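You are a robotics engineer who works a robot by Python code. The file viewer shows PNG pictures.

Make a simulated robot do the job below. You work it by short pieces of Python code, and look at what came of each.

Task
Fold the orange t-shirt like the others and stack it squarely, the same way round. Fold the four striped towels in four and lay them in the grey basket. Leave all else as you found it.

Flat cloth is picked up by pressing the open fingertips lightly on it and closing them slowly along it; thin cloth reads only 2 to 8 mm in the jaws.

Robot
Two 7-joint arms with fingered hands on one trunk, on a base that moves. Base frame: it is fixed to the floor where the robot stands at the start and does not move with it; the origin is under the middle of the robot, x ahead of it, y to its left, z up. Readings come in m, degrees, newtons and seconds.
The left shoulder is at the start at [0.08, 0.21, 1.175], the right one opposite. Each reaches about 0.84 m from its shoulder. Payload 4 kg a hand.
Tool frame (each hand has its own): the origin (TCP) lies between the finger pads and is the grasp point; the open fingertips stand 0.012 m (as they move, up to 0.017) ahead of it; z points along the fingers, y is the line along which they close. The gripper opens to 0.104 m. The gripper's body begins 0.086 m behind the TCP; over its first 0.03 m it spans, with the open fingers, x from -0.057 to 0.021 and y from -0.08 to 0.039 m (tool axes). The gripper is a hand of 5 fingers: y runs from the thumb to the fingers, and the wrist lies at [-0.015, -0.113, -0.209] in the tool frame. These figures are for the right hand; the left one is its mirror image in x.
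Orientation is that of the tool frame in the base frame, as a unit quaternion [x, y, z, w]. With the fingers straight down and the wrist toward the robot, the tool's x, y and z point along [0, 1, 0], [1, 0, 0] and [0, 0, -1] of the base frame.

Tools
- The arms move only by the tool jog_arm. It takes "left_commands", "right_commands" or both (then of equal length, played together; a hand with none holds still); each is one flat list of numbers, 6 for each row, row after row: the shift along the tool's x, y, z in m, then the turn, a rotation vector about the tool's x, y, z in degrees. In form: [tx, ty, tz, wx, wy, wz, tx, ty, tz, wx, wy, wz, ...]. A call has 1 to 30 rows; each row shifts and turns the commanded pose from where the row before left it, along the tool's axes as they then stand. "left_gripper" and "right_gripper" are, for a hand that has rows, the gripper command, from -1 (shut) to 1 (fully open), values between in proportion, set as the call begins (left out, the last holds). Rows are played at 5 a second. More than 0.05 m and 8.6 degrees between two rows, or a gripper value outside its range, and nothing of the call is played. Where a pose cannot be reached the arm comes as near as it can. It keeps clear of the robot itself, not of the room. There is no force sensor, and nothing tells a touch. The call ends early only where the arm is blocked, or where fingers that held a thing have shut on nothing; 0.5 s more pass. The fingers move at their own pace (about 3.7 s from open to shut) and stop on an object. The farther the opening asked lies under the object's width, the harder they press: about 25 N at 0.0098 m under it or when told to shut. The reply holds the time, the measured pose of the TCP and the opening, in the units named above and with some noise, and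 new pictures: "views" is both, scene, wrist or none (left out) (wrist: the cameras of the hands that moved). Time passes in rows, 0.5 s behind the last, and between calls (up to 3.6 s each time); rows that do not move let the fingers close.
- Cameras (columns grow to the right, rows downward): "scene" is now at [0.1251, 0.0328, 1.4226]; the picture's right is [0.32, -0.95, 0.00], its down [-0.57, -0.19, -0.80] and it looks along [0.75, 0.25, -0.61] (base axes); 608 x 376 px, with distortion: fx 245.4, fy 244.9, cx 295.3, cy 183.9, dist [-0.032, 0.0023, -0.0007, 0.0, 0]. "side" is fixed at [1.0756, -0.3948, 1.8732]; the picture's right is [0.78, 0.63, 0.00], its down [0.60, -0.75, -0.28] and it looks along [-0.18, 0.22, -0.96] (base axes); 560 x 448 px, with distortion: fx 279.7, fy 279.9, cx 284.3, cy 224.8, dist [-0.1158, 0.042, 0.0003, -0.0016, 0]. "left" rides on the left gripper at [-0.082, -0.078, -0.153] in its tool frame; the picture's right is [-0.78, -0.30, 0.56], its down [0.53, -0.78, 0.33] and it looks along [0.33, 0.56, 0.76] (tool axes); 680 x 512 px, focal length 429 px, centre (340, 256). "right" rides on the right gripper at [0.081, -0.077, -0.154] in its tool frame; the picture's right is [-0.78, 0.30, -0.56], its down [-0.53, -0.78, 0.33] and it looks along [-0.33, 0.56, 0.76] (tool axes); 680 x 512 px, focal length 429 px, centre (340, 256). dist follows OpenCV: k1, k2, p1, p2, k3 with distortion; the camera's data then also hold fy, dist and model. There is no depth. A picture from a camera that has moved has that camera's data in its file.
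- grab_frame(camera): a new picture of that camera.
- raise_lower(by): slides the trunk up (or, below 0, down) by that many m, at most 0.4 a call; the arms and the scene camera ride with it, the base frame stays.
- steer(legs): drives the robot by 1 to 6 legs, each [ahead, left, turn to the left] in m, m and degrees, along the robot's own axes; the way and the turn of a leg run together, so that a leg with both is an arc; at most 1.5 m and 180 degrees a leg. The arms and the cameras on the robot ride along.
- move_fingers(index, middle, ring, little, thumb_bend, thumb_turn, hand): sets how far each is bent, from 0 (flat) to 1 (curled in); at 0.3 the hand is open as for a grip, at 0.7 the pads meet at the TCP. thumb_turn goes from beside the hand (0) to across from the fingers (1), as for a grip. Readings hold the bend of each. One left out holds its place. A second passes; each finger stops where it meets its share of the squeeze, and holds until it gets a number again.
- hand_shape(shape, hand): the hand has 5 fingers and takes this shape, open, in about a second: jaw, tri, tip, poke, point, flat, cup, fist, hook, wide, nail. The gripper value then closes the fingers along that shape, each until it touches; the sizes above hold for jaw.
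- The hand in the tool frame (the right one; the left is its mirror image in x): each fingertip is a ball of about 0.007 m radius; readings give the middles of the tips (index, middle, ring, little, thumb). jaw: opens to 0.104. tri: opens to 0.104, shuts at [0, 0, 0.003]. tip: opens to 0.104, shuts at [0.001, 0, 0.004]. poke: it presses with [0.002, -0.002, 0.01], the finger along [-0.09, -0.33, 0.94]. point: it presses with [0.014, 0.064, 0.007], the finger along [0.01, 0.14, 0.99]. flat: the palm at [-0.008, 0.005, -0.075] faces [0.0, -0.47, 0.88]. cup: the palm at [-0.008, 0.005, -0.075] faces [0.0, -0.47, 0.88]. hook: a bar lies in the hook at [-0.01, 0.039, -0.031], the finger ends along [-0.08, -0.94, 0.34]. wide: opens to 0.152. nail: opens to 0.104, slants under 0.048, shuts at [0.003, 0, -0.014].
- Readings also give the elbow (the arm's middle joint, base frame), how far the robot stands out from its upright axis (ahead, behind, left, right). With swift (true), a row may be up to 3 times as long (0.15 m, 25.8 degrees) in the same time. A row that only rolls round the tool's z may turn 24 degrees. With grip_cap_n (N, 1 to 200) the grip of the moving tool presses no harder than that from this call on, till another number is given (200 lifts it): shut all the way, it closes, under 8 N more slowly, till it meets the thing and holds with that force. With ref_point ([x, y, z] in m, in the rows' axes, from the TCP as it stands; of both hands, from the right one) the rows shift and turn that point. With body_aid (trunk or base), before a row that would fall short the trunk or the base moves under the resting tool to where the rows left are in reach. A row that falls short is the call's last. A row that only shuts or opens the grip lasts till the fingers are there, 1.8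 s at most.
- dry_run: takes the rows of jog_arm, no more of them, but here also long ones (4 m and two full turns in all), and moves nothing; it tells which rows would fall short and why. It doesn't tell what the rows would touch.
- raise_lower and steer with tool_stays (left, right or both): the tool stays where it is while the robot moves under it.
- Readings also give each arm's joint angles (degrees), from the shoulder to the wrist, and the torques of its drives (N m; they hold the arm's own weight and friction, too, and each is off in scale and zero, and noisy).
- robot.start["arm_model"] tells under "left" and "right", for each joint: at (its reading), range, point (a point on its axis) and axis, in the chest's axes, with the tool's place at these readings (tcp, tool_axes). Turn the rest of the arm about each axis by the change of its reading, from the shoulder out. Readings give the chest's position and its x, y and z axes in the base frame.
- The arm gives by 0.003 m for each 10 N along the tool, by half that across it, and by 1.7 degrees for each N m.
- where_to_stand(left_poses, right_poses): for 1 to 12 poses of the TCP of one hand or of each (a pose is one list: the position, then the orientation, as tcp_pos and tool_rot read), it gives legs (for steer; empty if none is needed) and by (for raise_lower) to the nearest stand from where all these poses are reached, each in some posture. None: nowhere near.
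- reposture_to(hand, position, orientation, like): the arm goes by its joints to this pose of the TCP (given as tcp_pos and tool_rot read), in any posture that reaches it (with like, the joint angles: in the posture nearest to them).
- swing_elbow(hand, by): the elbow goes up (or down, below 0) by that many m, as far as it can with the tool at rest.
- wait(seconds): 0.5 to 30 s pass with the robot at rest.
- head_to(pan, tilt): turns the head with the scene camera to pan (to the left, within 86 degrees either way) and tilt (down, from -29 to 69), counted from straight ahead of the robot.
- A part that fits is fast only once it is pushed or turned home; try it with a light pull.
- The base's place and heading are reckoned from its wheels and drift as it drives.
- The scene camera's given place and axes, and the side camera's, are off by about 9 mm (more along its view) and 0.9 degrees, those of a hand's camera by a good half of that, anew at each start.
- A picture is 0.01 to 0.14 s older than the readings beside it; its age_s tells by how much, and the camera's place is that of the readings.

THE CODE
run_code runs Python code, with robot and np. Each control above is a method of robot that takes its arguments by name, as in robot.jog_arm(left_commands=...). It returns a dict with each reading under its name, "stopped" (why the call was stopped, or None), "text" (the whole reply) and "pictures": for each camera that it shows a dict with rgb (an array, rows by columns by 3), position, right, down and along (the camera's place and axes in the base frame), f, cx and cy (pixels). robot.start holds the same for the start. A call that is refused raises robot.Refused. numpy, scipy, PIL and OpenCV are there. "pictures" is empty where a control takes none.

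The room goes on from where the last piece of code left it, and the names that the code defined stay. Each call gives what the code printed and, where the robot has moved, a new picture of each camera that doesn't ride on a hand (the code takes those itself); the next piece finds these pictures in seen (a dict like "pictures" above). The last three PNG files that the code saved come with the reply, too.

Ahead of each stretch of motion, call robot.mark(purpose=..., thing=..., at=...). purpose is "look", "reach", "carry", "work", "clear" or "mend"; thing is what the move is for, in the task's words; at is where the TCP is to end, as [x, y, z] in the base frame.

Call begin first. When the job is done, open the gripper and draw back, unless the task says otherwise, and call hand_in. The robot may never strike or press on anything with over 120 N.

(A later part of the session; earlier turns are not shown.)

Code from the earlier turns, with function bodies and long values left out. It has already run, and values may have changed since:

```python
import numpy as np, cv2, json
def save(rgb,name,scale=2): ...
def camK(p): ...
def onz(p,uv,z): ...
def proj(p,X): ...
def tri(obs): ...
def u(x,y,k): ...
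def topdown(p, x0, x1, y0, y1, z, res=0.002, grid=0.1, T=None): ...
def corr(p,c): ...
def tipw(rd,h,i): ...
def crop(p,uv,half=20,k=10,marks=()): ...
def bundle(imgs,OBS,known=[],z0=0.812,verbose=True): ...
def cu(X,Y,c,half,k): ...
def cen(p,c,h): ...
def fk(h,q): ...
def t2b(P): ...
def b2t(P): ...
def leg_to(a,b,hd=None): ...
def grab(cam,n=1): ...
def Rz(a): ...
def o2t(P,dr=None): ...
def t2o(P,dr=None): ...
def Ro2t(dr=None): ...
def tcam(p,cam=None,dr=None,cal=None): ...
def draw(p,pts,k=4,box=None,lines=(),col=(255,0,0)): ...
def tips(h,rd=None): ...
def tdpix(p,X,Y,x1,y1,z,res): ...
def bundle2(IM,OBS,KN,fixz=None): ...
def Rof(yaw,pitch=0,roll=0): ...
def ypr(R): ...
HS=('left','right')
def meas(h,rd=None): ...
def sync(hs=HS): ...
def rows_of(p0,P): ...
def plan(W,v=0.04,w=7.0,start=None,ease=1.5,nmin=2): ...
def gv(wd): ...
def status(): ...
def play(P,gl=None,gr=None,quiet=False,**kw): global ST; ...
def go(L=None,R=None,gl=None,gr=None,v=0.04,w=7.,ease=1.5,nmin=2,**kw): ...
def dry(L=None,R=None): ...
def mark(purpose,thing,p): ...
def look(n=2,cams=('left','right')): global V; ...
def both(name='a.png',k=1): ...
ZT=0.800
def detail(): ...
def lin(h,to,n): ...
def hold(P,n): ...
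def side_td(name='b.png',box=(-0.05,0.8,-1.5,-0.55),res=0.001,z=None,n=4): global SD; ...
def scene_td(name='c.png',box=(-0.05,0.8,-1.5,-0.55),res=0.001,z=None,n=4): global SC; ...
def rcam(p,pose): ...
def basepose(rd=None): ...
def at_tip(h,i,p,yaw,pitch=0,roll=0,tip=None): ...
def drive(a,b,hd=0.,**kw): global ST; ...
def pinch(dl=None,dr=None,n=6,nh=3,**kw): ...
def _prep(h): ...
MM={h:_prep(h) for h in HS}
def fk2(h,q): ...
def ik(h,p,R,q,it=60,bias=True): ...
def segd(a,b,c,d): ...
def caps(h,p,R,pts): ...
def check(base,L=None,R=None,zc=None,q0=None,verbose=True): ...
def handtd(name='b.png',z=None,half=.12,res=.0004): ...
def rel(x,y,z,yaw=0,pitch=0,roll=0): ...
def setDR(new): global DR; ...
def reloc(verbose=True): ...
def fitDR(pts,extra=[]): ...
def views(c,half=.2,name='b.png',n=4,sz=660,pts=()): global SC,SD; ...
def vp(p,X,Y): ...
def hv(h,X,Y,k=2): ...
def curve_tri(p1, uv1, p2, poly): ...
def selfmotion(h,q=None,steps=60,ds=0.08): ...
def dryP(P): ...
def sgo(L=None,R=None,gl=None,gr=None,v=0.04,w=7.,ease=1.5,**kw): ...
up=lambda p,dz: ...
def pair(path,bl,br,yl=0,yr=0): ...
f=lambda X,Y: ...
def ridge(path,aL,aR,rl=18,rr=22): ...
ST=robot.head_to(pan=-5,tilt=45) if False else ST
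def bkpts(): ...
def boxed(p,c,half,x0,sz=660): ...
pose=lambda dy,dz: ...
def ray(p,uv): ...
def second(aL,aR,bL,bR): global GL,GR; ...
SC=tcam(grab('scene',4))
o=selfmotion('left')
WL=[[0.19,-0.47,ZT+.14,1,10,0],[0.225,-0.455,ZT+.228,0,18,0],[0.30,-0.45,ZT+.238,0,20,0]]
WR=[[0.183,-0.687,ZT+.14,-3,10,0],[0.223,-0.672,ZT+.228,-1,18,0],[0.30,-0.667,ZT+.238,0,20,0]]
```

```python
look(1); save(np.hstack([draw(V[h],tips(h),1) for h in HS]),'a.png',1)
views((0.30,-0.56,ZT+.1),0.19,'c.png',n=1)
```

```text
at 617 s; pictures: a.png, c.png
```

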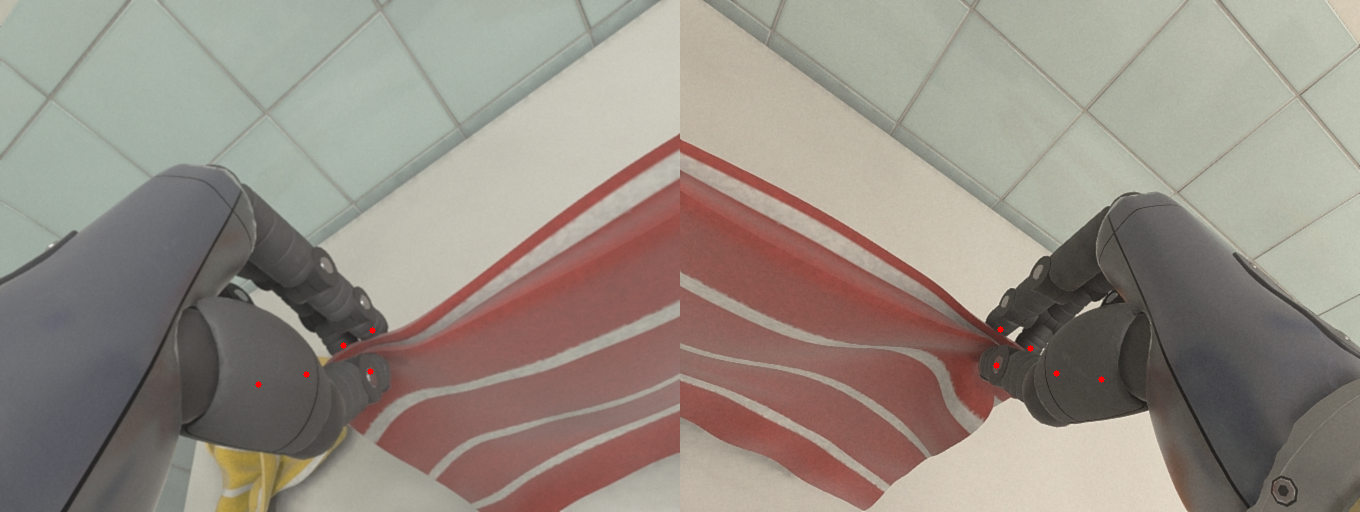

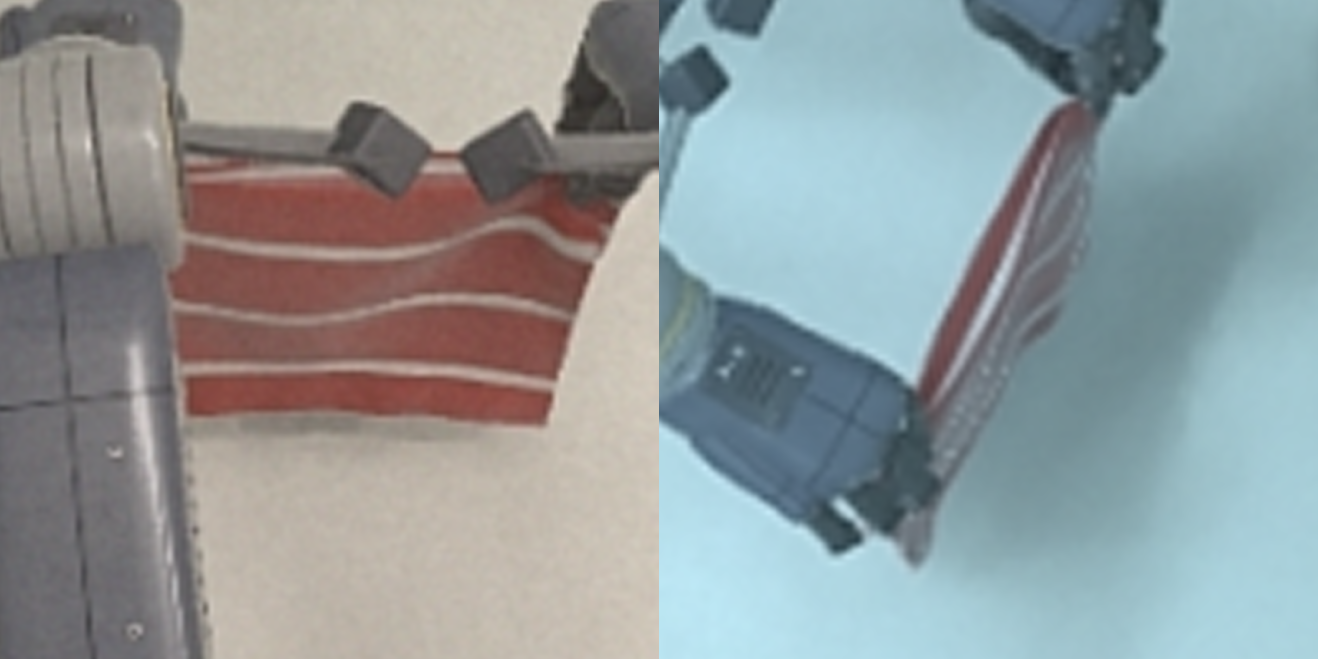

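```python
X,e=tri([vp(SC,546,425),hv('right',193,511,1)]); print(X,e)
zt=.238-(X[2]-ZT); zt=min(max(zt,.195),.212); print(zt)
path=[(0.308,zt+.01,20),(0.25,zt-.012,20),(0.19,zt-.05,17),(0.125,.09,12),(0.058,.03,4)]
mark('work','red towel first fold',[0.058,-0.45,ZT+.03])
sgo(**pair(path,-0.45,-0.667),v=[.012,.016,.02,.022,.02])
side_td('b.png',box=(-0.02,0.36,-0.76,-0.36),res=0.0005)
```

```text
[ 0.2966 -0.7027  0.8204] [0.0032, 0.0032]
0.212
["left hand would fall short: row 12 (row 12: the arm would meet the robot's body; short by 0.009 m and 0.0 degrees; another posture of the arm reaches the last pose; with body_aid the robot looks for a place from which the rows are in reach)"]
Traceback (most recent call last):
  File "code177", line 5, in <module>
    sgo(**pair(path,-0.45,-0.667),v=[.012,.016,.02,.022,.02])
    ~~~^^^^^^^^^^^^^^^^^^^^^^^^^^^^^^^^^^^^^^^^^^^^^^^^^^^^^^
  File "code65", line 9, in sgo
    assert dryP(P),'not in reach'
           ~~~~^^^
AssertionError: not in reach
at 617 s; pictures: scene, side
```

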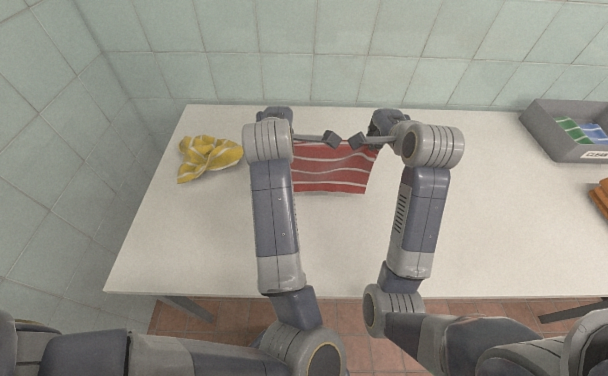

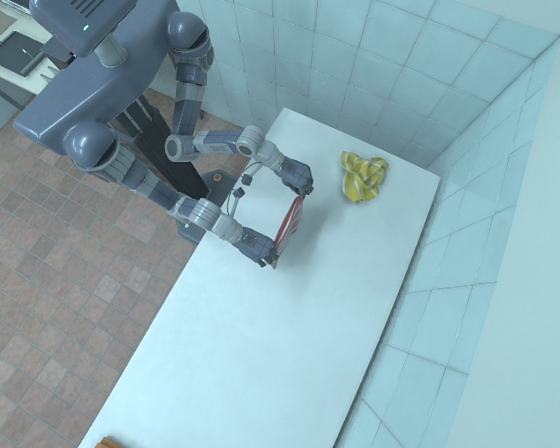

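```python
zt=.212
for bl in (-0.45,-0.40,-0.37):
  for ps in ((16,10,4,-2,-6),(20,18,12,6,0)):
    path=[(0.308,zt+.01,ps[0]),(0.25,zt-.012,ps[1]),(0.19,zt-.05,ps[2]),(0.125,.09,ps[3]),(0.06,.03,ps[4]),(0.04,.03,ps[4]-5),(0.022,.032,ps[4]-10)]
    W=pair(path,bl,bl-.217); P=plan({'left':W['L'],'right':W['R']},v=[.012,.016,.02,.022,.02,.01,.01])
    print(bl,ps,len(P['left']),dryP(P))
```

```text
["left hand would fall short: row 15 (row 15: the arm would meet the robot's body; short by 0.005 m and 0.0 degrees; another posture of the arm reaches the last pose; with body_aid the robot looks for a place from which the rows are in reach)"]
-0.45 (16, 10, 4, -2, -6) 24 False
-0.45 (20, 18, 12, 6, 0) 24 True
['left hand would fall short: row 5, 18, 19, 20, 21, 22 (row 5: joint 1, 2 at its end (1 is at the shoulder); short by 0.007 m and 1.0 degrees; another posture of the arm reaches the last pose; with body_aid the robot looks for a place from which the rows are in reach)']
-0.4 (16, 10, 4, -2, -6) 26 False
["left hand would fall short: row 16, 17, 18, 19, 20, 21, 22 (row 16: the arm would meet the robot's body; short by 0.014 m and 1.0 degrees; another posture of the arm reaches the last pose; with body_aid the robot looks for a place from which the rows are in reach)"]
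-0.4 (20, 18, 12, 6, 0) 26 False
['left hand would fall short: row 5, 6, 7, 21, 22, 23, 24, 25 (row 5: joint 1, 2 at its end (1 is at the shoulder); short by 0.012 m and 1.0 degrees; another posture of the arm reaches the last pose; with body_aid the robot looks for a place from which the rows are in reach)']
-0.37 (16, 10, 4, -2, -6) 29 False
['left hand would fall short: row 5, 7, 19, 20, 21, 22, 23, 24, 25 (row 5: joint 1, 2 at its end (1 is at the shoulder); short by 0.005 m and 0.0 degrees; another posture of the arm reaches the last pose; with body_aid the robot looks for a place from which the rows are in reach)']
-0.37 (20, 18, 12, 6, 0) 29 False
at 617 s; pictures: scene, side
```

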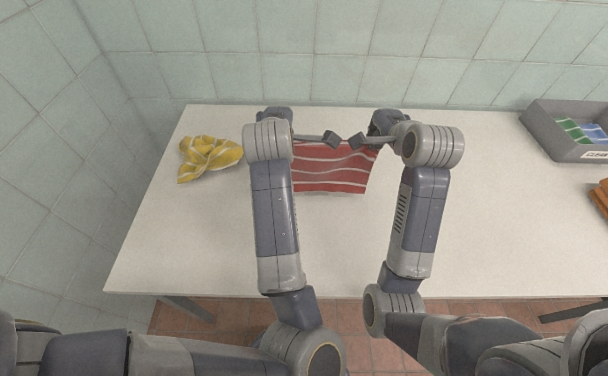

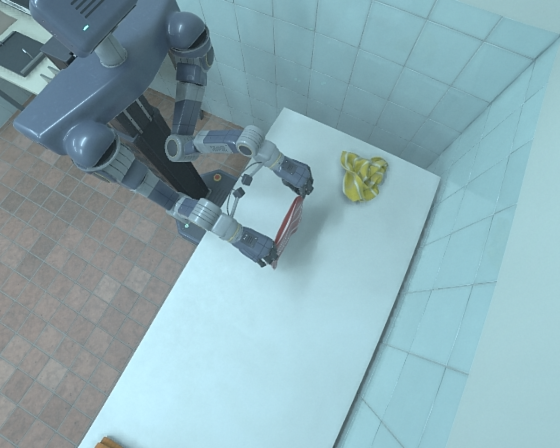

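```python
path=[(0.308,zt+.01,20),(0.25,zt-.012,18),(0.19,zt-.05,12),(0.155,.124,9)]
sgo(**pair(path,-0.45,-0.667),v=[.012,.016,.02,.02])
print(ST['left_elbow'])
path2=[(0.125,.09,6),(0.06,.03,0),(0.04,.03,-5),(0.022,.032,-10)]
W=pair(path2,-0.45,-0.667); P=plan({'left':W['L'],'right':W['R']},v=[.02,.02,.01,.01]); print(dryP(P))
o=selfmotion('left')
for tr in o:
    print('dir',len(tr))
    for q,e in tr[::3]+tr[-1:]: print(q,e)
```

```text
L [ 0.1555 -0.4515  0.9238] [ 0.3  9.1 -0.1] err [ 0.5 -1.5 -0.2] w 0.0 q [69.5, -35.0, -93.8, 114.4, -45.4, -66.3, 9.6] elb z 0.986
R [ 0.1552 -0.6667  0.9233] [-0.2  9.1 -0. ] err [ 0.2  0.3 -0.7] w 0.0 q [-6.8, -5.7, 8.5, 127.7, 1.9, -75.9, -1.2] elb z 0.936
t 620.7 chest [-0.2623 -0.4619  1.2327] stopped None
[0.345, -0.141, 0.986]
True
dir 17
[ 70. -32. -96. 114. -44. -68.  12.] [ 0.    0.07 -0.25]
[  73.  -25. -103.  114.  -41.  -73.   18.] [ 0.02  0.1  -0.27]
[  78.  -19. -112.  114.  -39.  -77.   23.] [ 0.04  0.13 -0.29]
[  85.  -15. -122.  114.  -36.  -80.   26.] [ 0.05  0.14 -0.29]
[  93.  -12. -132.  114.  -35.  -82.   29.] [ 0.07  0.16 -0.3 ]
[ 102.  -11. -142.  114.  -34.  -83.   31.] [ 0.07  0.17 -0.3 ]
[ 105.  -10. -145.  114.  -33.  -84.   31.] [ 0.08  0.17 -0.3 ]
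dir 11
[ 69. -38. -92. 114. -46. -64.   7.] [-0.01  0.04 -0.24]
[ 69. -46. -86. 114. -49. -58.   1.] [-0.02  0.01 -0.21]
[ 71. -55. -82. 114. -50. -52.  -6.] [-0.02 -0.02 -0.17]
[ 72. -63. -77. 114. -51. -45. -13.] [-0.02 -0.04 -0.13]
[ 73. -66. -76. 114. -51. -43. -16.] [-0.02 -0.05 -0.12]
at 621 s; pictures: scene, side
```

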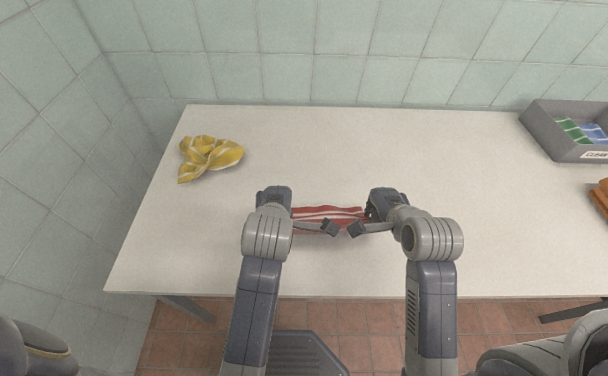

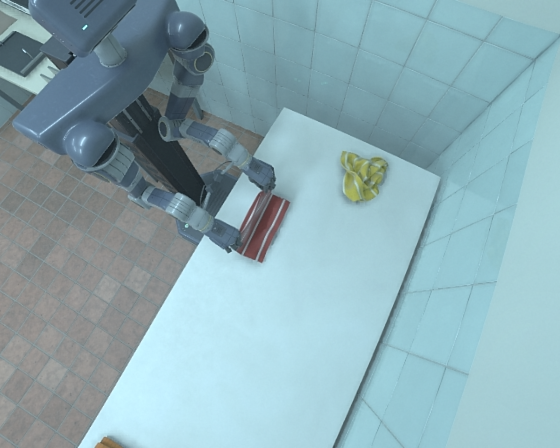

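```python
sgo(**pair(path2[:2],-0.45,-0.667),v=.02)
side_td('b.png',box=(-0.02,0.36,-0.76,-0.36),res=0.0005)
```

```text
L [ 0.0592 -0.4512  0.8296] [0.  0.  0.2] err [-0.8 -1.2 -0.4] w 0.0 q [31.1, -28.5, -64.6, 113.3, -43.0, -66.2, 28.7] elb z 0.973
R [ 0.06   -0.6668  0.8292] [-0.1  0.   0.2] err [ 0.   0.2 -0.8] w 0.0 q [-8.7, -29.5, 8.0, 126.4, 2.8, -60.1, 2.3] elb z 0.982
t 624.2 chest [-0.2632 -0.4617  1.2327] stopped None
at 624 s; pictures: scene, side, b.png
```

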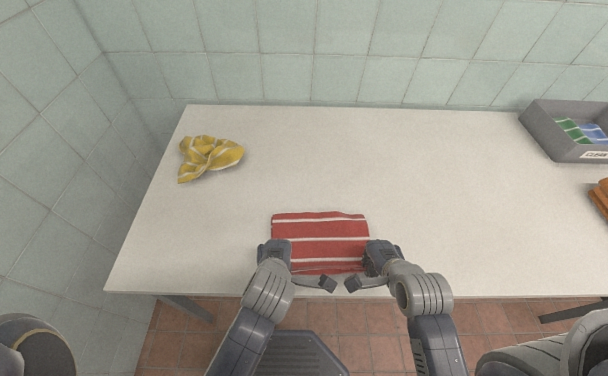

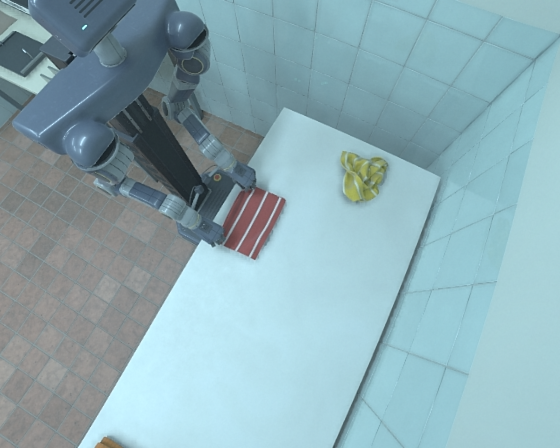

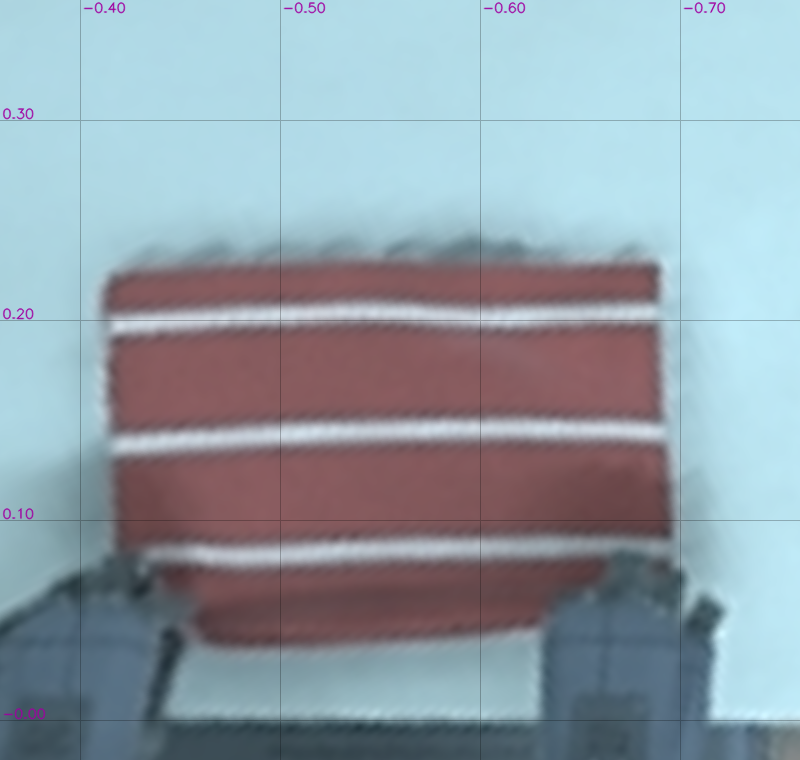

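```python
look(3); save(np.hstack([draw(V['left'],[],2,(200,0,540,300)),draw(V['right'],[],2,(140,0,480,300))]),'a.png',1)
views((0.17,-0.55,ZT),0.17,'c.png',n=8)
```

```text
at 624 s; pictures: a.png, c.png
```

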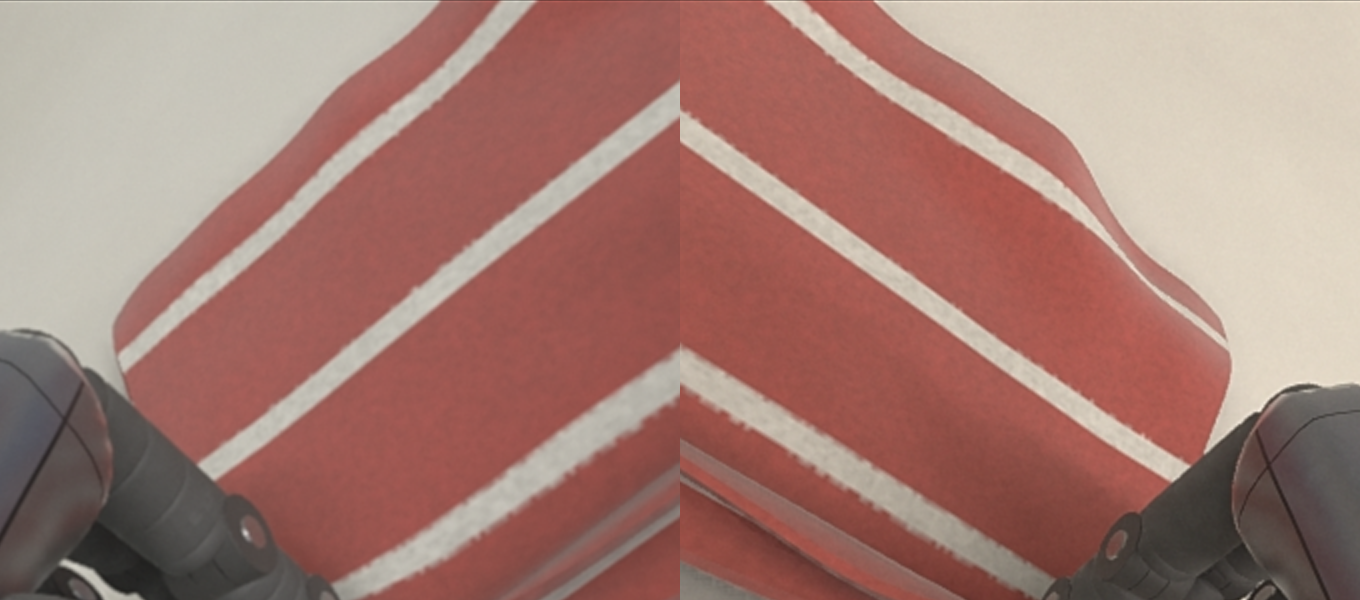

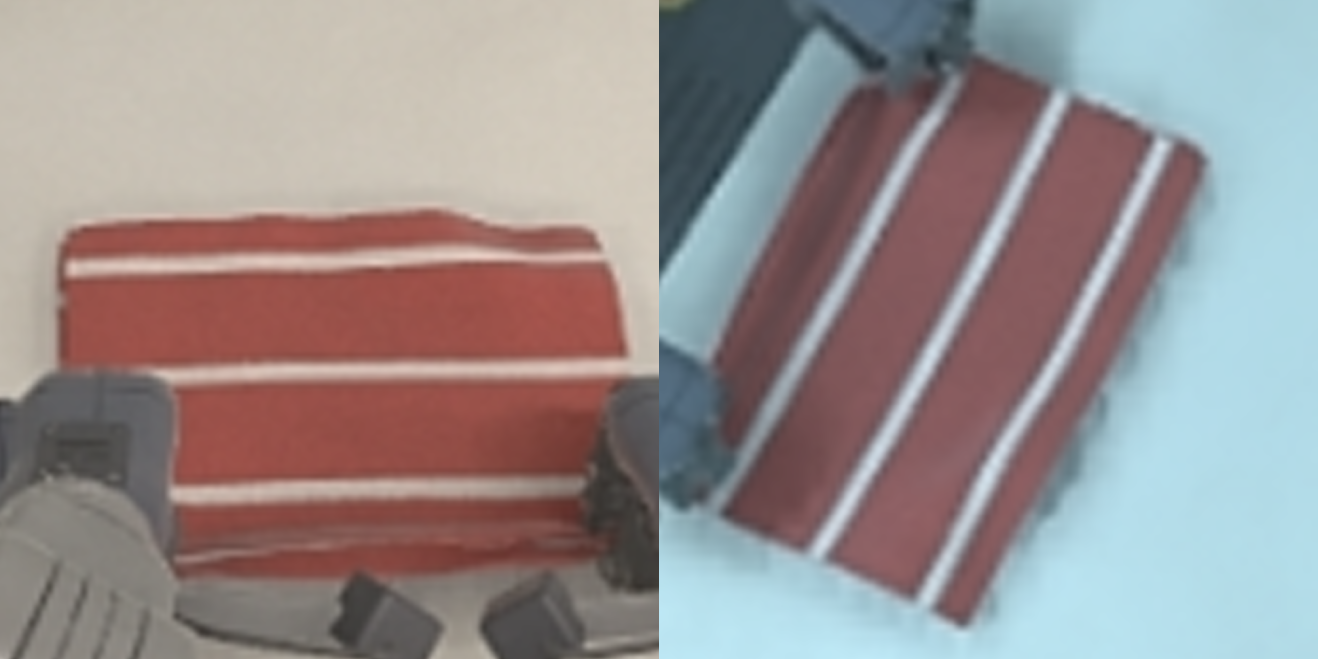

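```python
import inspect
status()
```

```text
L [ 0.0592 -0.4512  0.8296] [0.  0.  0.2] err [-0.8 -1.2 -0.4] w 0.0 q [31.1, -28.5, -64.6, 113.3, -43.0, -66.2, 28.7] elb z 0.973
R [ 0.06   -0.6668  0.8292] [-0.1  0.   0.2] err [ 0.   0.2 -0.8] w 0.0 q [-8.7, -29.5, 8.0, 126.4, 2.8, -60.1, 2.3] elb z 0.982
t 624.2 chest [-0.2632 -0.4617  1.2327] stopped None
at 624 s; pictures: none, as the robot has not moved
```

```python
views([0.14,-0.555,ZT],half=.24,name='b.png')
both('a.png')
side_td('c.png',box=(-0.05,0.75,-0.85,0.05),res=0.001)
```

```text
at 624 s; pictures: b.png, a.png, c.png
```

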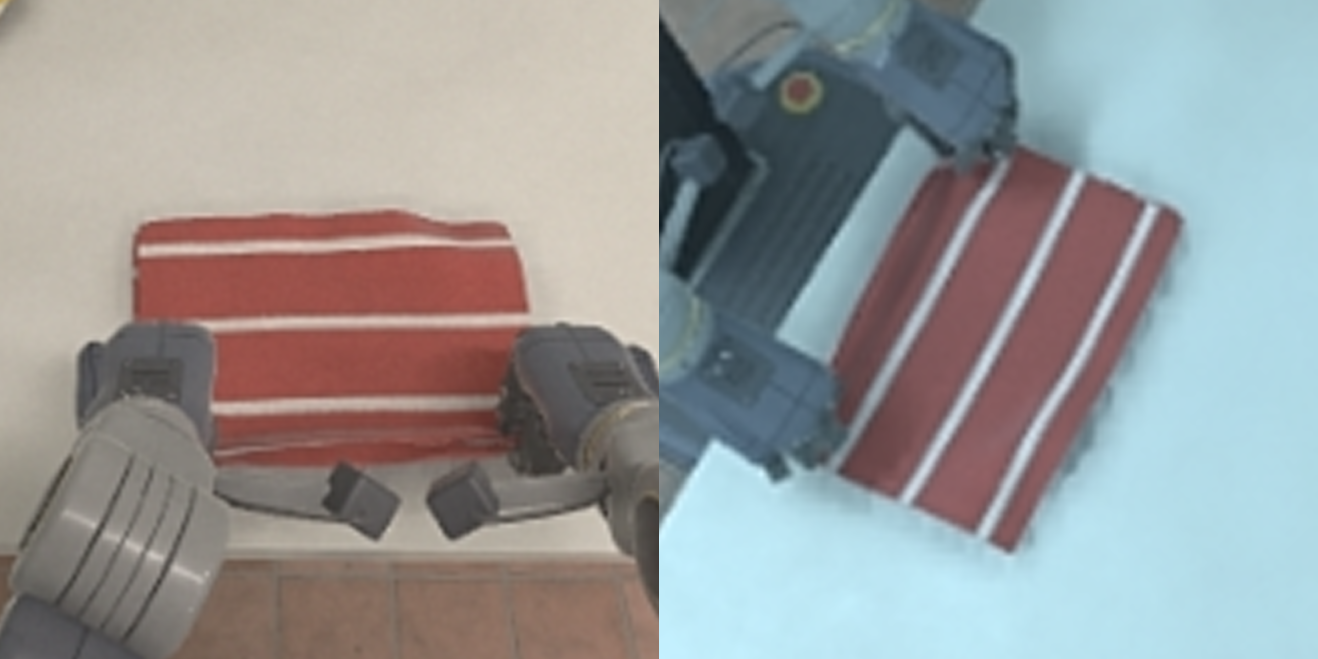

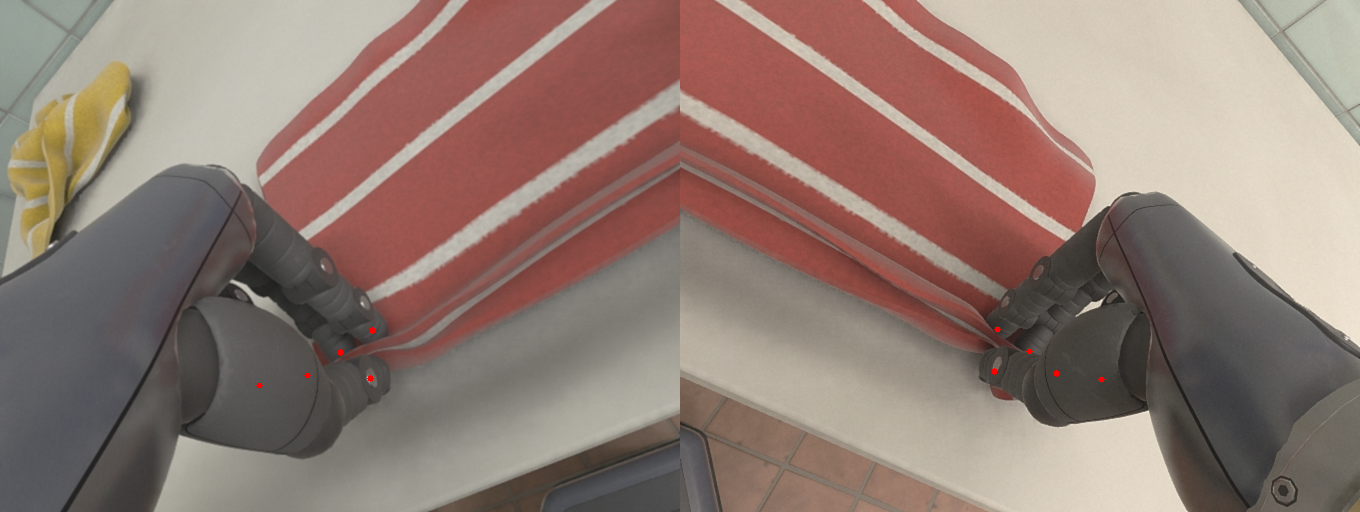

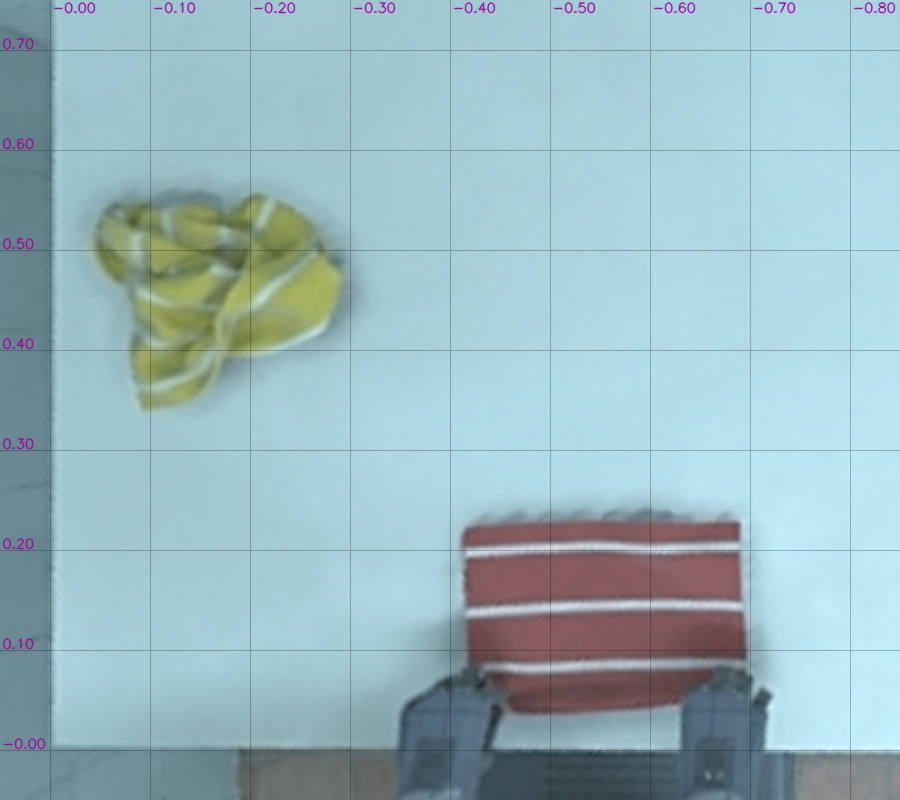

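```python
SD=tcam(grab('side',12)); SC=tcam(grab('scene',12))
print(SD['position'],SC['position'])
im=topdown(SD,0.12,0.30,-0.73,-0.38,ZT+.004,res=0.0003)
im2=topdown(SC,0.12,0.30,-0.73,-0.38,ZT+.004,res=0.0003)
save(np.vstack([im,im2]),'b.png',1)
look(4)
ims=[topdown(V[h],0.0,0.30,-0.73,-0.38,ZT+.006,res=0.0005) for h in HS]
save(np.hstack(ims),'a.png',1)
```

```text
[ 0.4063 -0.7905  1.8797] [-0.1471 -0.473   1.4497]
at 624 s; pictures: b.png, a.png
```

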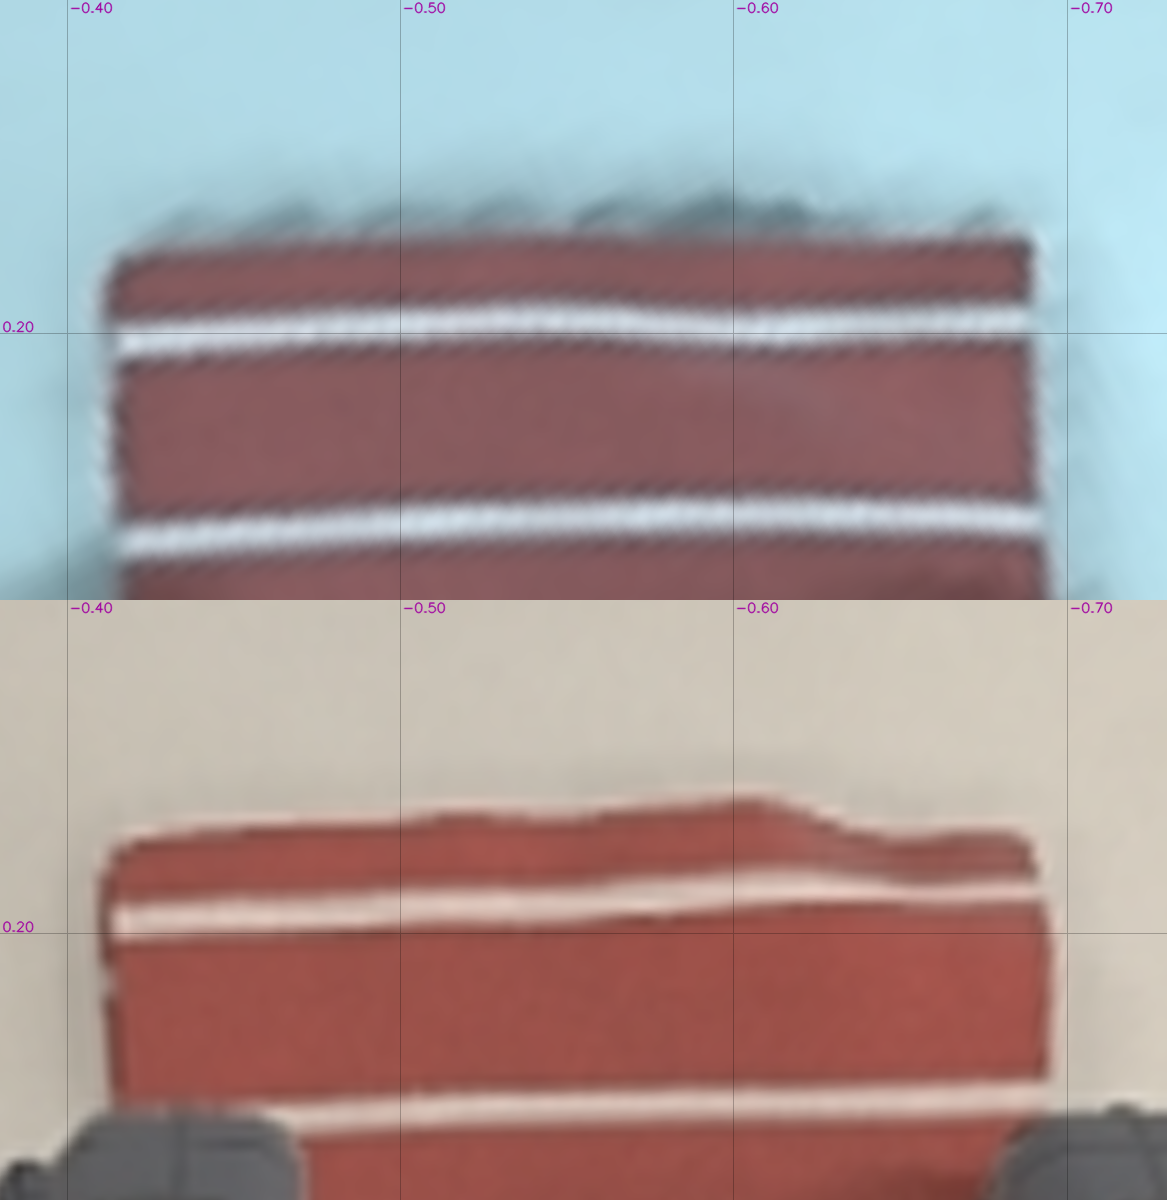

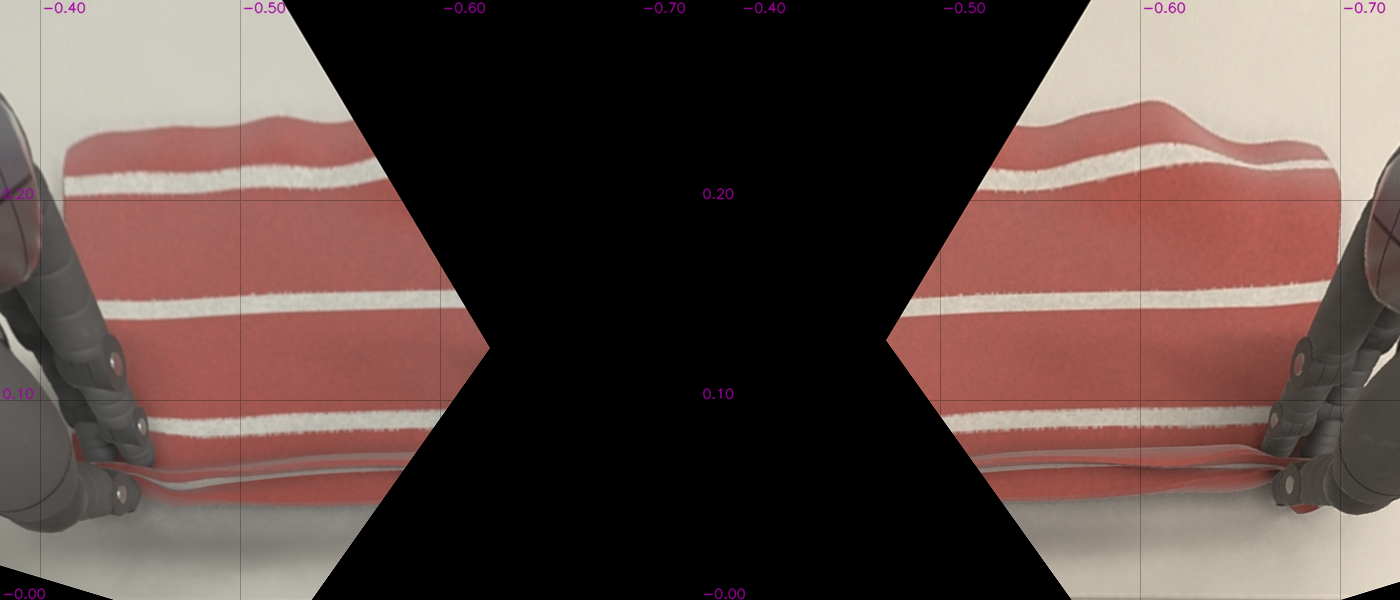

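```python
for end in [(0.31,.25,20),(0.33,.25,25),(0.35,.25,30),(0.37,.25,35)]:
    path=[(0.125,.10,6),(0.19,.19,12),(0.235,.245,17),end]
    W=pair(path,-0.45,-0.667)
    P=plan({'left':W['L'],'right':W['R']},.035)
    print(end,dryP(P))
bp=basepose()*[1,1,57.3]
W=pair([(0.09,.06,3),(0.125,.10,6),(0.16,.15,9),(0.19,.19,12),(0.235,.245,17),(0.28,.25,20),(0.31,.25,23),(0.35,.25,30)],-0.45,-0.667)
q=check(bp,L=W['L'],R=W['R']); print({h:np.degrees(q[h]).round(0) for h in q})
print(np.degrees(MM['left']['lim']).round(0))
```

```text
(0.31, 0.25, 20) True
(0.33, 0.25, 25) True
(0.35, 0.25, 30) True
(0.37, 0.25, 35) True
0 l err 0.000 lim j4  32 d 0.29 elbz 0.94 body 0.16 | r err 0.000 lim j4  19 d 0.23 elbz 0.96 body 0.16 | gap 0.005
1 l err 0.000 lim j6  27 d 0.29 elbz 0.93 body 0.15 | r err 0.000 lim j4  18 d 0.22 elbz 0.94 body 0.15 | gap 0.005
2 l err 0.000 lim j6  23 d 0.29 elbz 0.94 body 0.15 | r err 0.000 lim j4  18 d 0.22 elbz 0.93 body 0.15 | gap 0.005
3 l err 0.000 lim j6  23 d 0.29 elbz 0.95 body 0.16 | r err 0.000 lim j4  20 d 0.23 elbz 0.93 body 0.16 | gap 0.005
4 l err 0.000 lim j6  26 d 0.31 elbz 0.97 body 0.18 | r err 0.000 lim j6  22 d 0.25 elbz 0.95 body 0.18 | gap 0.005
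5 l err 0.000 lim j6  33 d 0.34 elbz 0.98 body 0.22 | r err 0.000 lim j6  30 d 0.29 elbz 0.96 body 0.22 | gap 0.005
6 l err 0.000 lim j6  38 d 0.36 elbz 0.98 body 0.24 | r err 0.000 lim j6  36 d 0.31 elbz 0.96 body 0.24 | gap 0.005
7 l err 0.000 lim j6  49 d 0.38 elbz 0.97 body 0.27 | r err 0.000 lim j4  43 d 0.34 elbz 0.96 body 0.27 | gap 0.005
{'left': array([-32.,  34.,   5.,  93., -30., -66.,  22.]), 'right': array([  1.,  28.,  -0., 104.,   1., -65.,  -1.])}
[[-107.  107.]
 [ -66.  124.]
 [-147.  147.]
 [   2.  147.]
 [-164.  164.]
 [-115.  115.]
 [-172.  172.]]
at 624 s; pictures: scene, side
```

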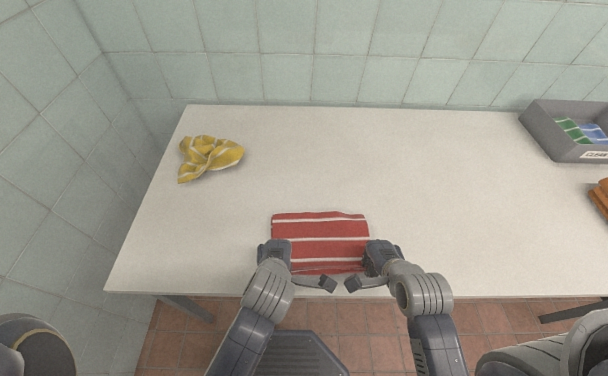

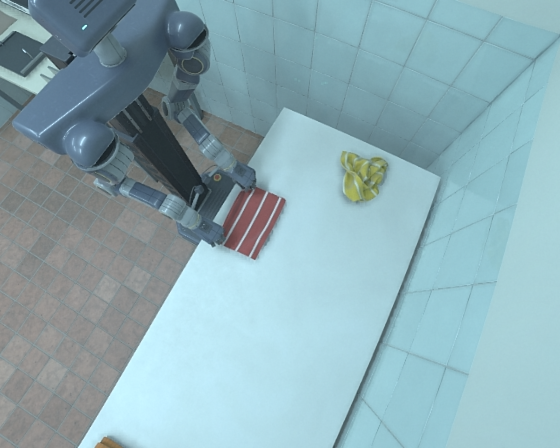

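```python
path=[(0.125,.10,6),(0.19,.19,12),(0.24,.245,17),(0.345,.25,27)]
back=[(0.335,.228,26),(0.25,.192,19),(0.19,.152,12),(0.125,.09,6),(0.06,.03,0)]
W=pair(path+back,-0.45,-0.667)
print(dryP(plan({'left':W['L'],'right':W['R']},.04)))
mark('mend','red towel',[0.345,-0.45,ZT+.25])
sgo(**pair(path,-0.45,-0.667),v=[.025,.03,.03,.022])
```

```text
True
L [ 0.3449 -0.4519  1.0496] [ 0.1 27.   0.1] err [-0.1 -1.9 -0.4] w 0.0 q [106.2, -62.4, -107.2, 94.1, -47.8, -44.4, -15.5] elb z 1.088
R [ 0.3447 -0.6662  1.0495] [ 0.3 26.9 -0.2] err [-0.3  0.8 -0.5] w 0.0 q [-6.7, 30.0, 9.7, 104.7, -0.2, -70.5, -5.6] elb z 0.963
t 628.8 chest [-0.2607 -0.4621  1.2323] stopped None
at 629 s; pictures: scene, side
```

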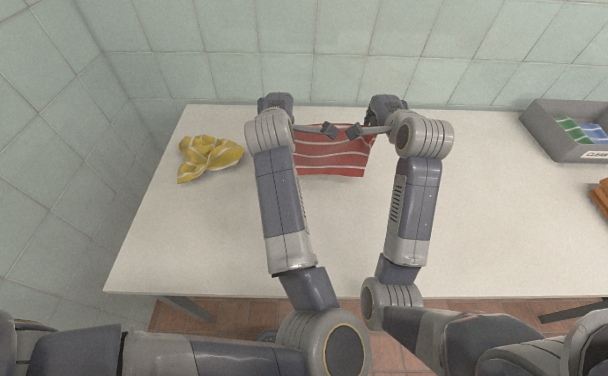

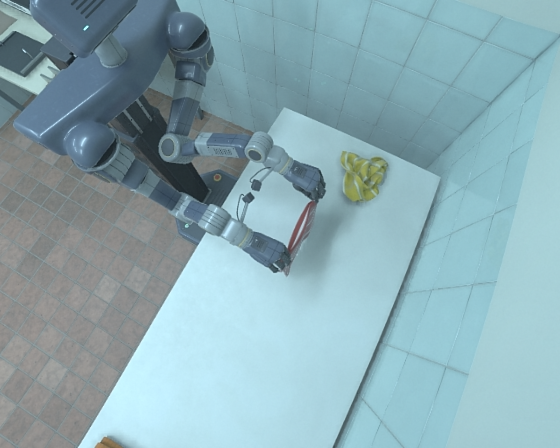

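```python
views([0.35,-0.555,ZT+.1],half=.24,name='b.png')
both('a.png')
```

```text
at 630 s; pictures: b.png, a.png
```

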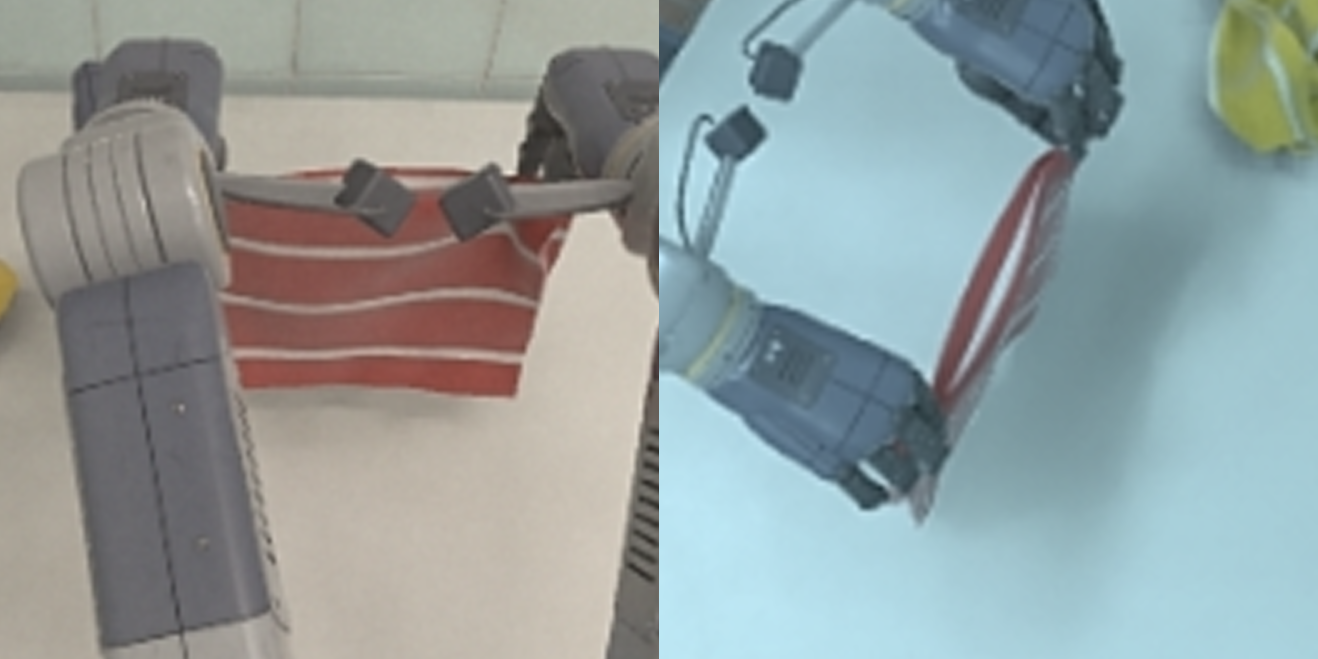

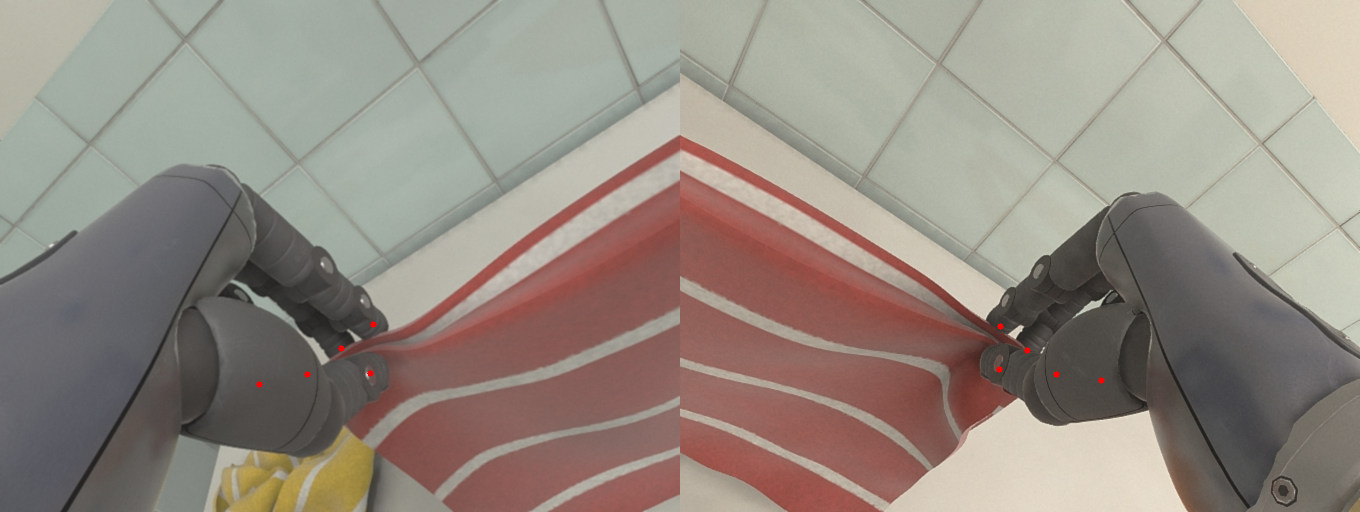

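```python
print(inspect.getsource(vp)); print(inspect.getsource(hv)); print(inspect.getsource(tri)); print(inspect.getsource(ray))
def ona(r,a):
    p,uv=r[0],r[1:] if len(r)>2 else r[1]
    return p,uv
for X,Y in [(516,395),(400,387),(250,388),(522,358),(535,303)]:
    r=vp(SC,X,Y); print(type(r), [type(x) for x in r])
    break
```

```text
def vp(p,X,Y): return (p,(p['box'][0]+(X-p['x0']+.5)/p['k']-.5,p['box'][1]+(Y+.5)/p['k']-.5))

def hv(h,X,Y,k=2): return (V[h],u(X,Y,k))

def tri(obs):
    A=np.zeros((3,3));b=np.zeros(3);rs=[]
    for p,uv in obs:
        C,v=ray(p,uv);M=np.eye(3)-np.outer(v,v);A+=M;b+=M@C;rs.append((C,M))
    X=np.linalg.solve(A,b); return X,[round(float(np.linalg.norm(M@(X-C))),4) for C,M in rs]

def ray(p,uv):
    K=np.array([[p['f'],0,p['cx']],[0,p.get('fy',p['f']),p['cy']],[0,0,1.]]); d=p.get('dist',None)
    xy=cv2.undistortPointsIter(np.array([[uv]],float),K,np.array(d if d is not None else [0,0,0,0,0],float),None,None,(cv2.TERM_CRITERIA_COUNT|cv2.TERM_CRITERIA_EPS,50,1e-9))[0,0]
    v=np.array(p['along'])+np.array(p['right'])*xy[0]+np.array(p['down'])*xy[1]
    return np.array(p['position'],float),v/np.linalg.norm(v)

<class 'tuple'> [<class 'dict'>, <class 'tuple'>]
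at 630 s; pictures: none, as the robot has not moved
```

```python
def ona(o,a):
    C,v=ray(*o); return (C+v*(a-C[0])/v[0]-[0,0,ZT]).round(3)
for X,Y in [(516,395),(400,387),(250,388),(522,358),(535,303)]:
    print((X,Y),[ona(vp(SC,X,Y),a) for a in (0.34,0.35,0.36)])
print(tri([vp(SC,522,358),(V['right'],(893-680,503))]))
print(tri([vp(SC,535,303),(V['right'],(932-680,468))]))
```

```text
(516, 395) [array([ 0.34 , -0.697,  0.046]), array([ 0.35 , -0.702,  0.034]), array([ 0.36 , -0.706,  0.021])]
(400, 387) [array([ 0.34 , -0.608,  0.054]), array([ 0.35 , -0.61 ,  0.042]), array([ 0.36 , -0.613,  0.03 ])]
(250, 388) [array([ 0.34 , -0.495,  0.051]), array([ 0.35 , -0.496,  0.039]), array([ 0.36 , -0.496,  0.026])]
(522, 358) [array([ 0.34 , -0.691,  0.089]), array([ 0.35 , -0.696,  0.078]), array([ 0.36 , -0.7  ,  0.066])]
(535, 303) [array([ 0.34 , -0.686,  0.147]), array([ 0.35 , -0.691,  0.136]), array([ 0.36 , -0.695,  0.126])]
(array([ 0.3608, -0.7034,  0.8667]), [0.0031, 0.0031])
(array([ 0.3459, -0.6907,  0.9422]), [0.0023, 0.0023])
at 630 s; pictures: none, as the robot has not moved
```

```python
mark('work','red towel',[0.06,-0.45,ZT+.03])
sgo(**pair([(0.343,.226,27),(0.30,.212,23),(0.24,.186,18)],-0.45,-0.667),v=[.014,.025,.03])
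views([0.30,-0.555,ZT+.05],half=.24,name='b.png')
both('a.png')
```

```text
L [ 0.2397 -0.4513  0.9851] [ 0.1 18.1  0.2] err [-0.3 -1.3 -0.9] w 0.0 q [87.7, -52.0, -99.0, 108.2, -48.3, -53.1, -7.7] elb z 1.046
R [ 0.24   -0.6659  0.9854] [ 0.1 17.9  0.2] err [ 0.   1.1 -0.6] w 0.0 q [-7.7, 11.9, 10.2, 120.2, 1.2, -77.0, -3.6] elb z 0.935
t 632.5 chest [-0.2615 -0.4621  1.2328] stopped None
at 633 s; pictures: scene, side, b.png, a.png
```

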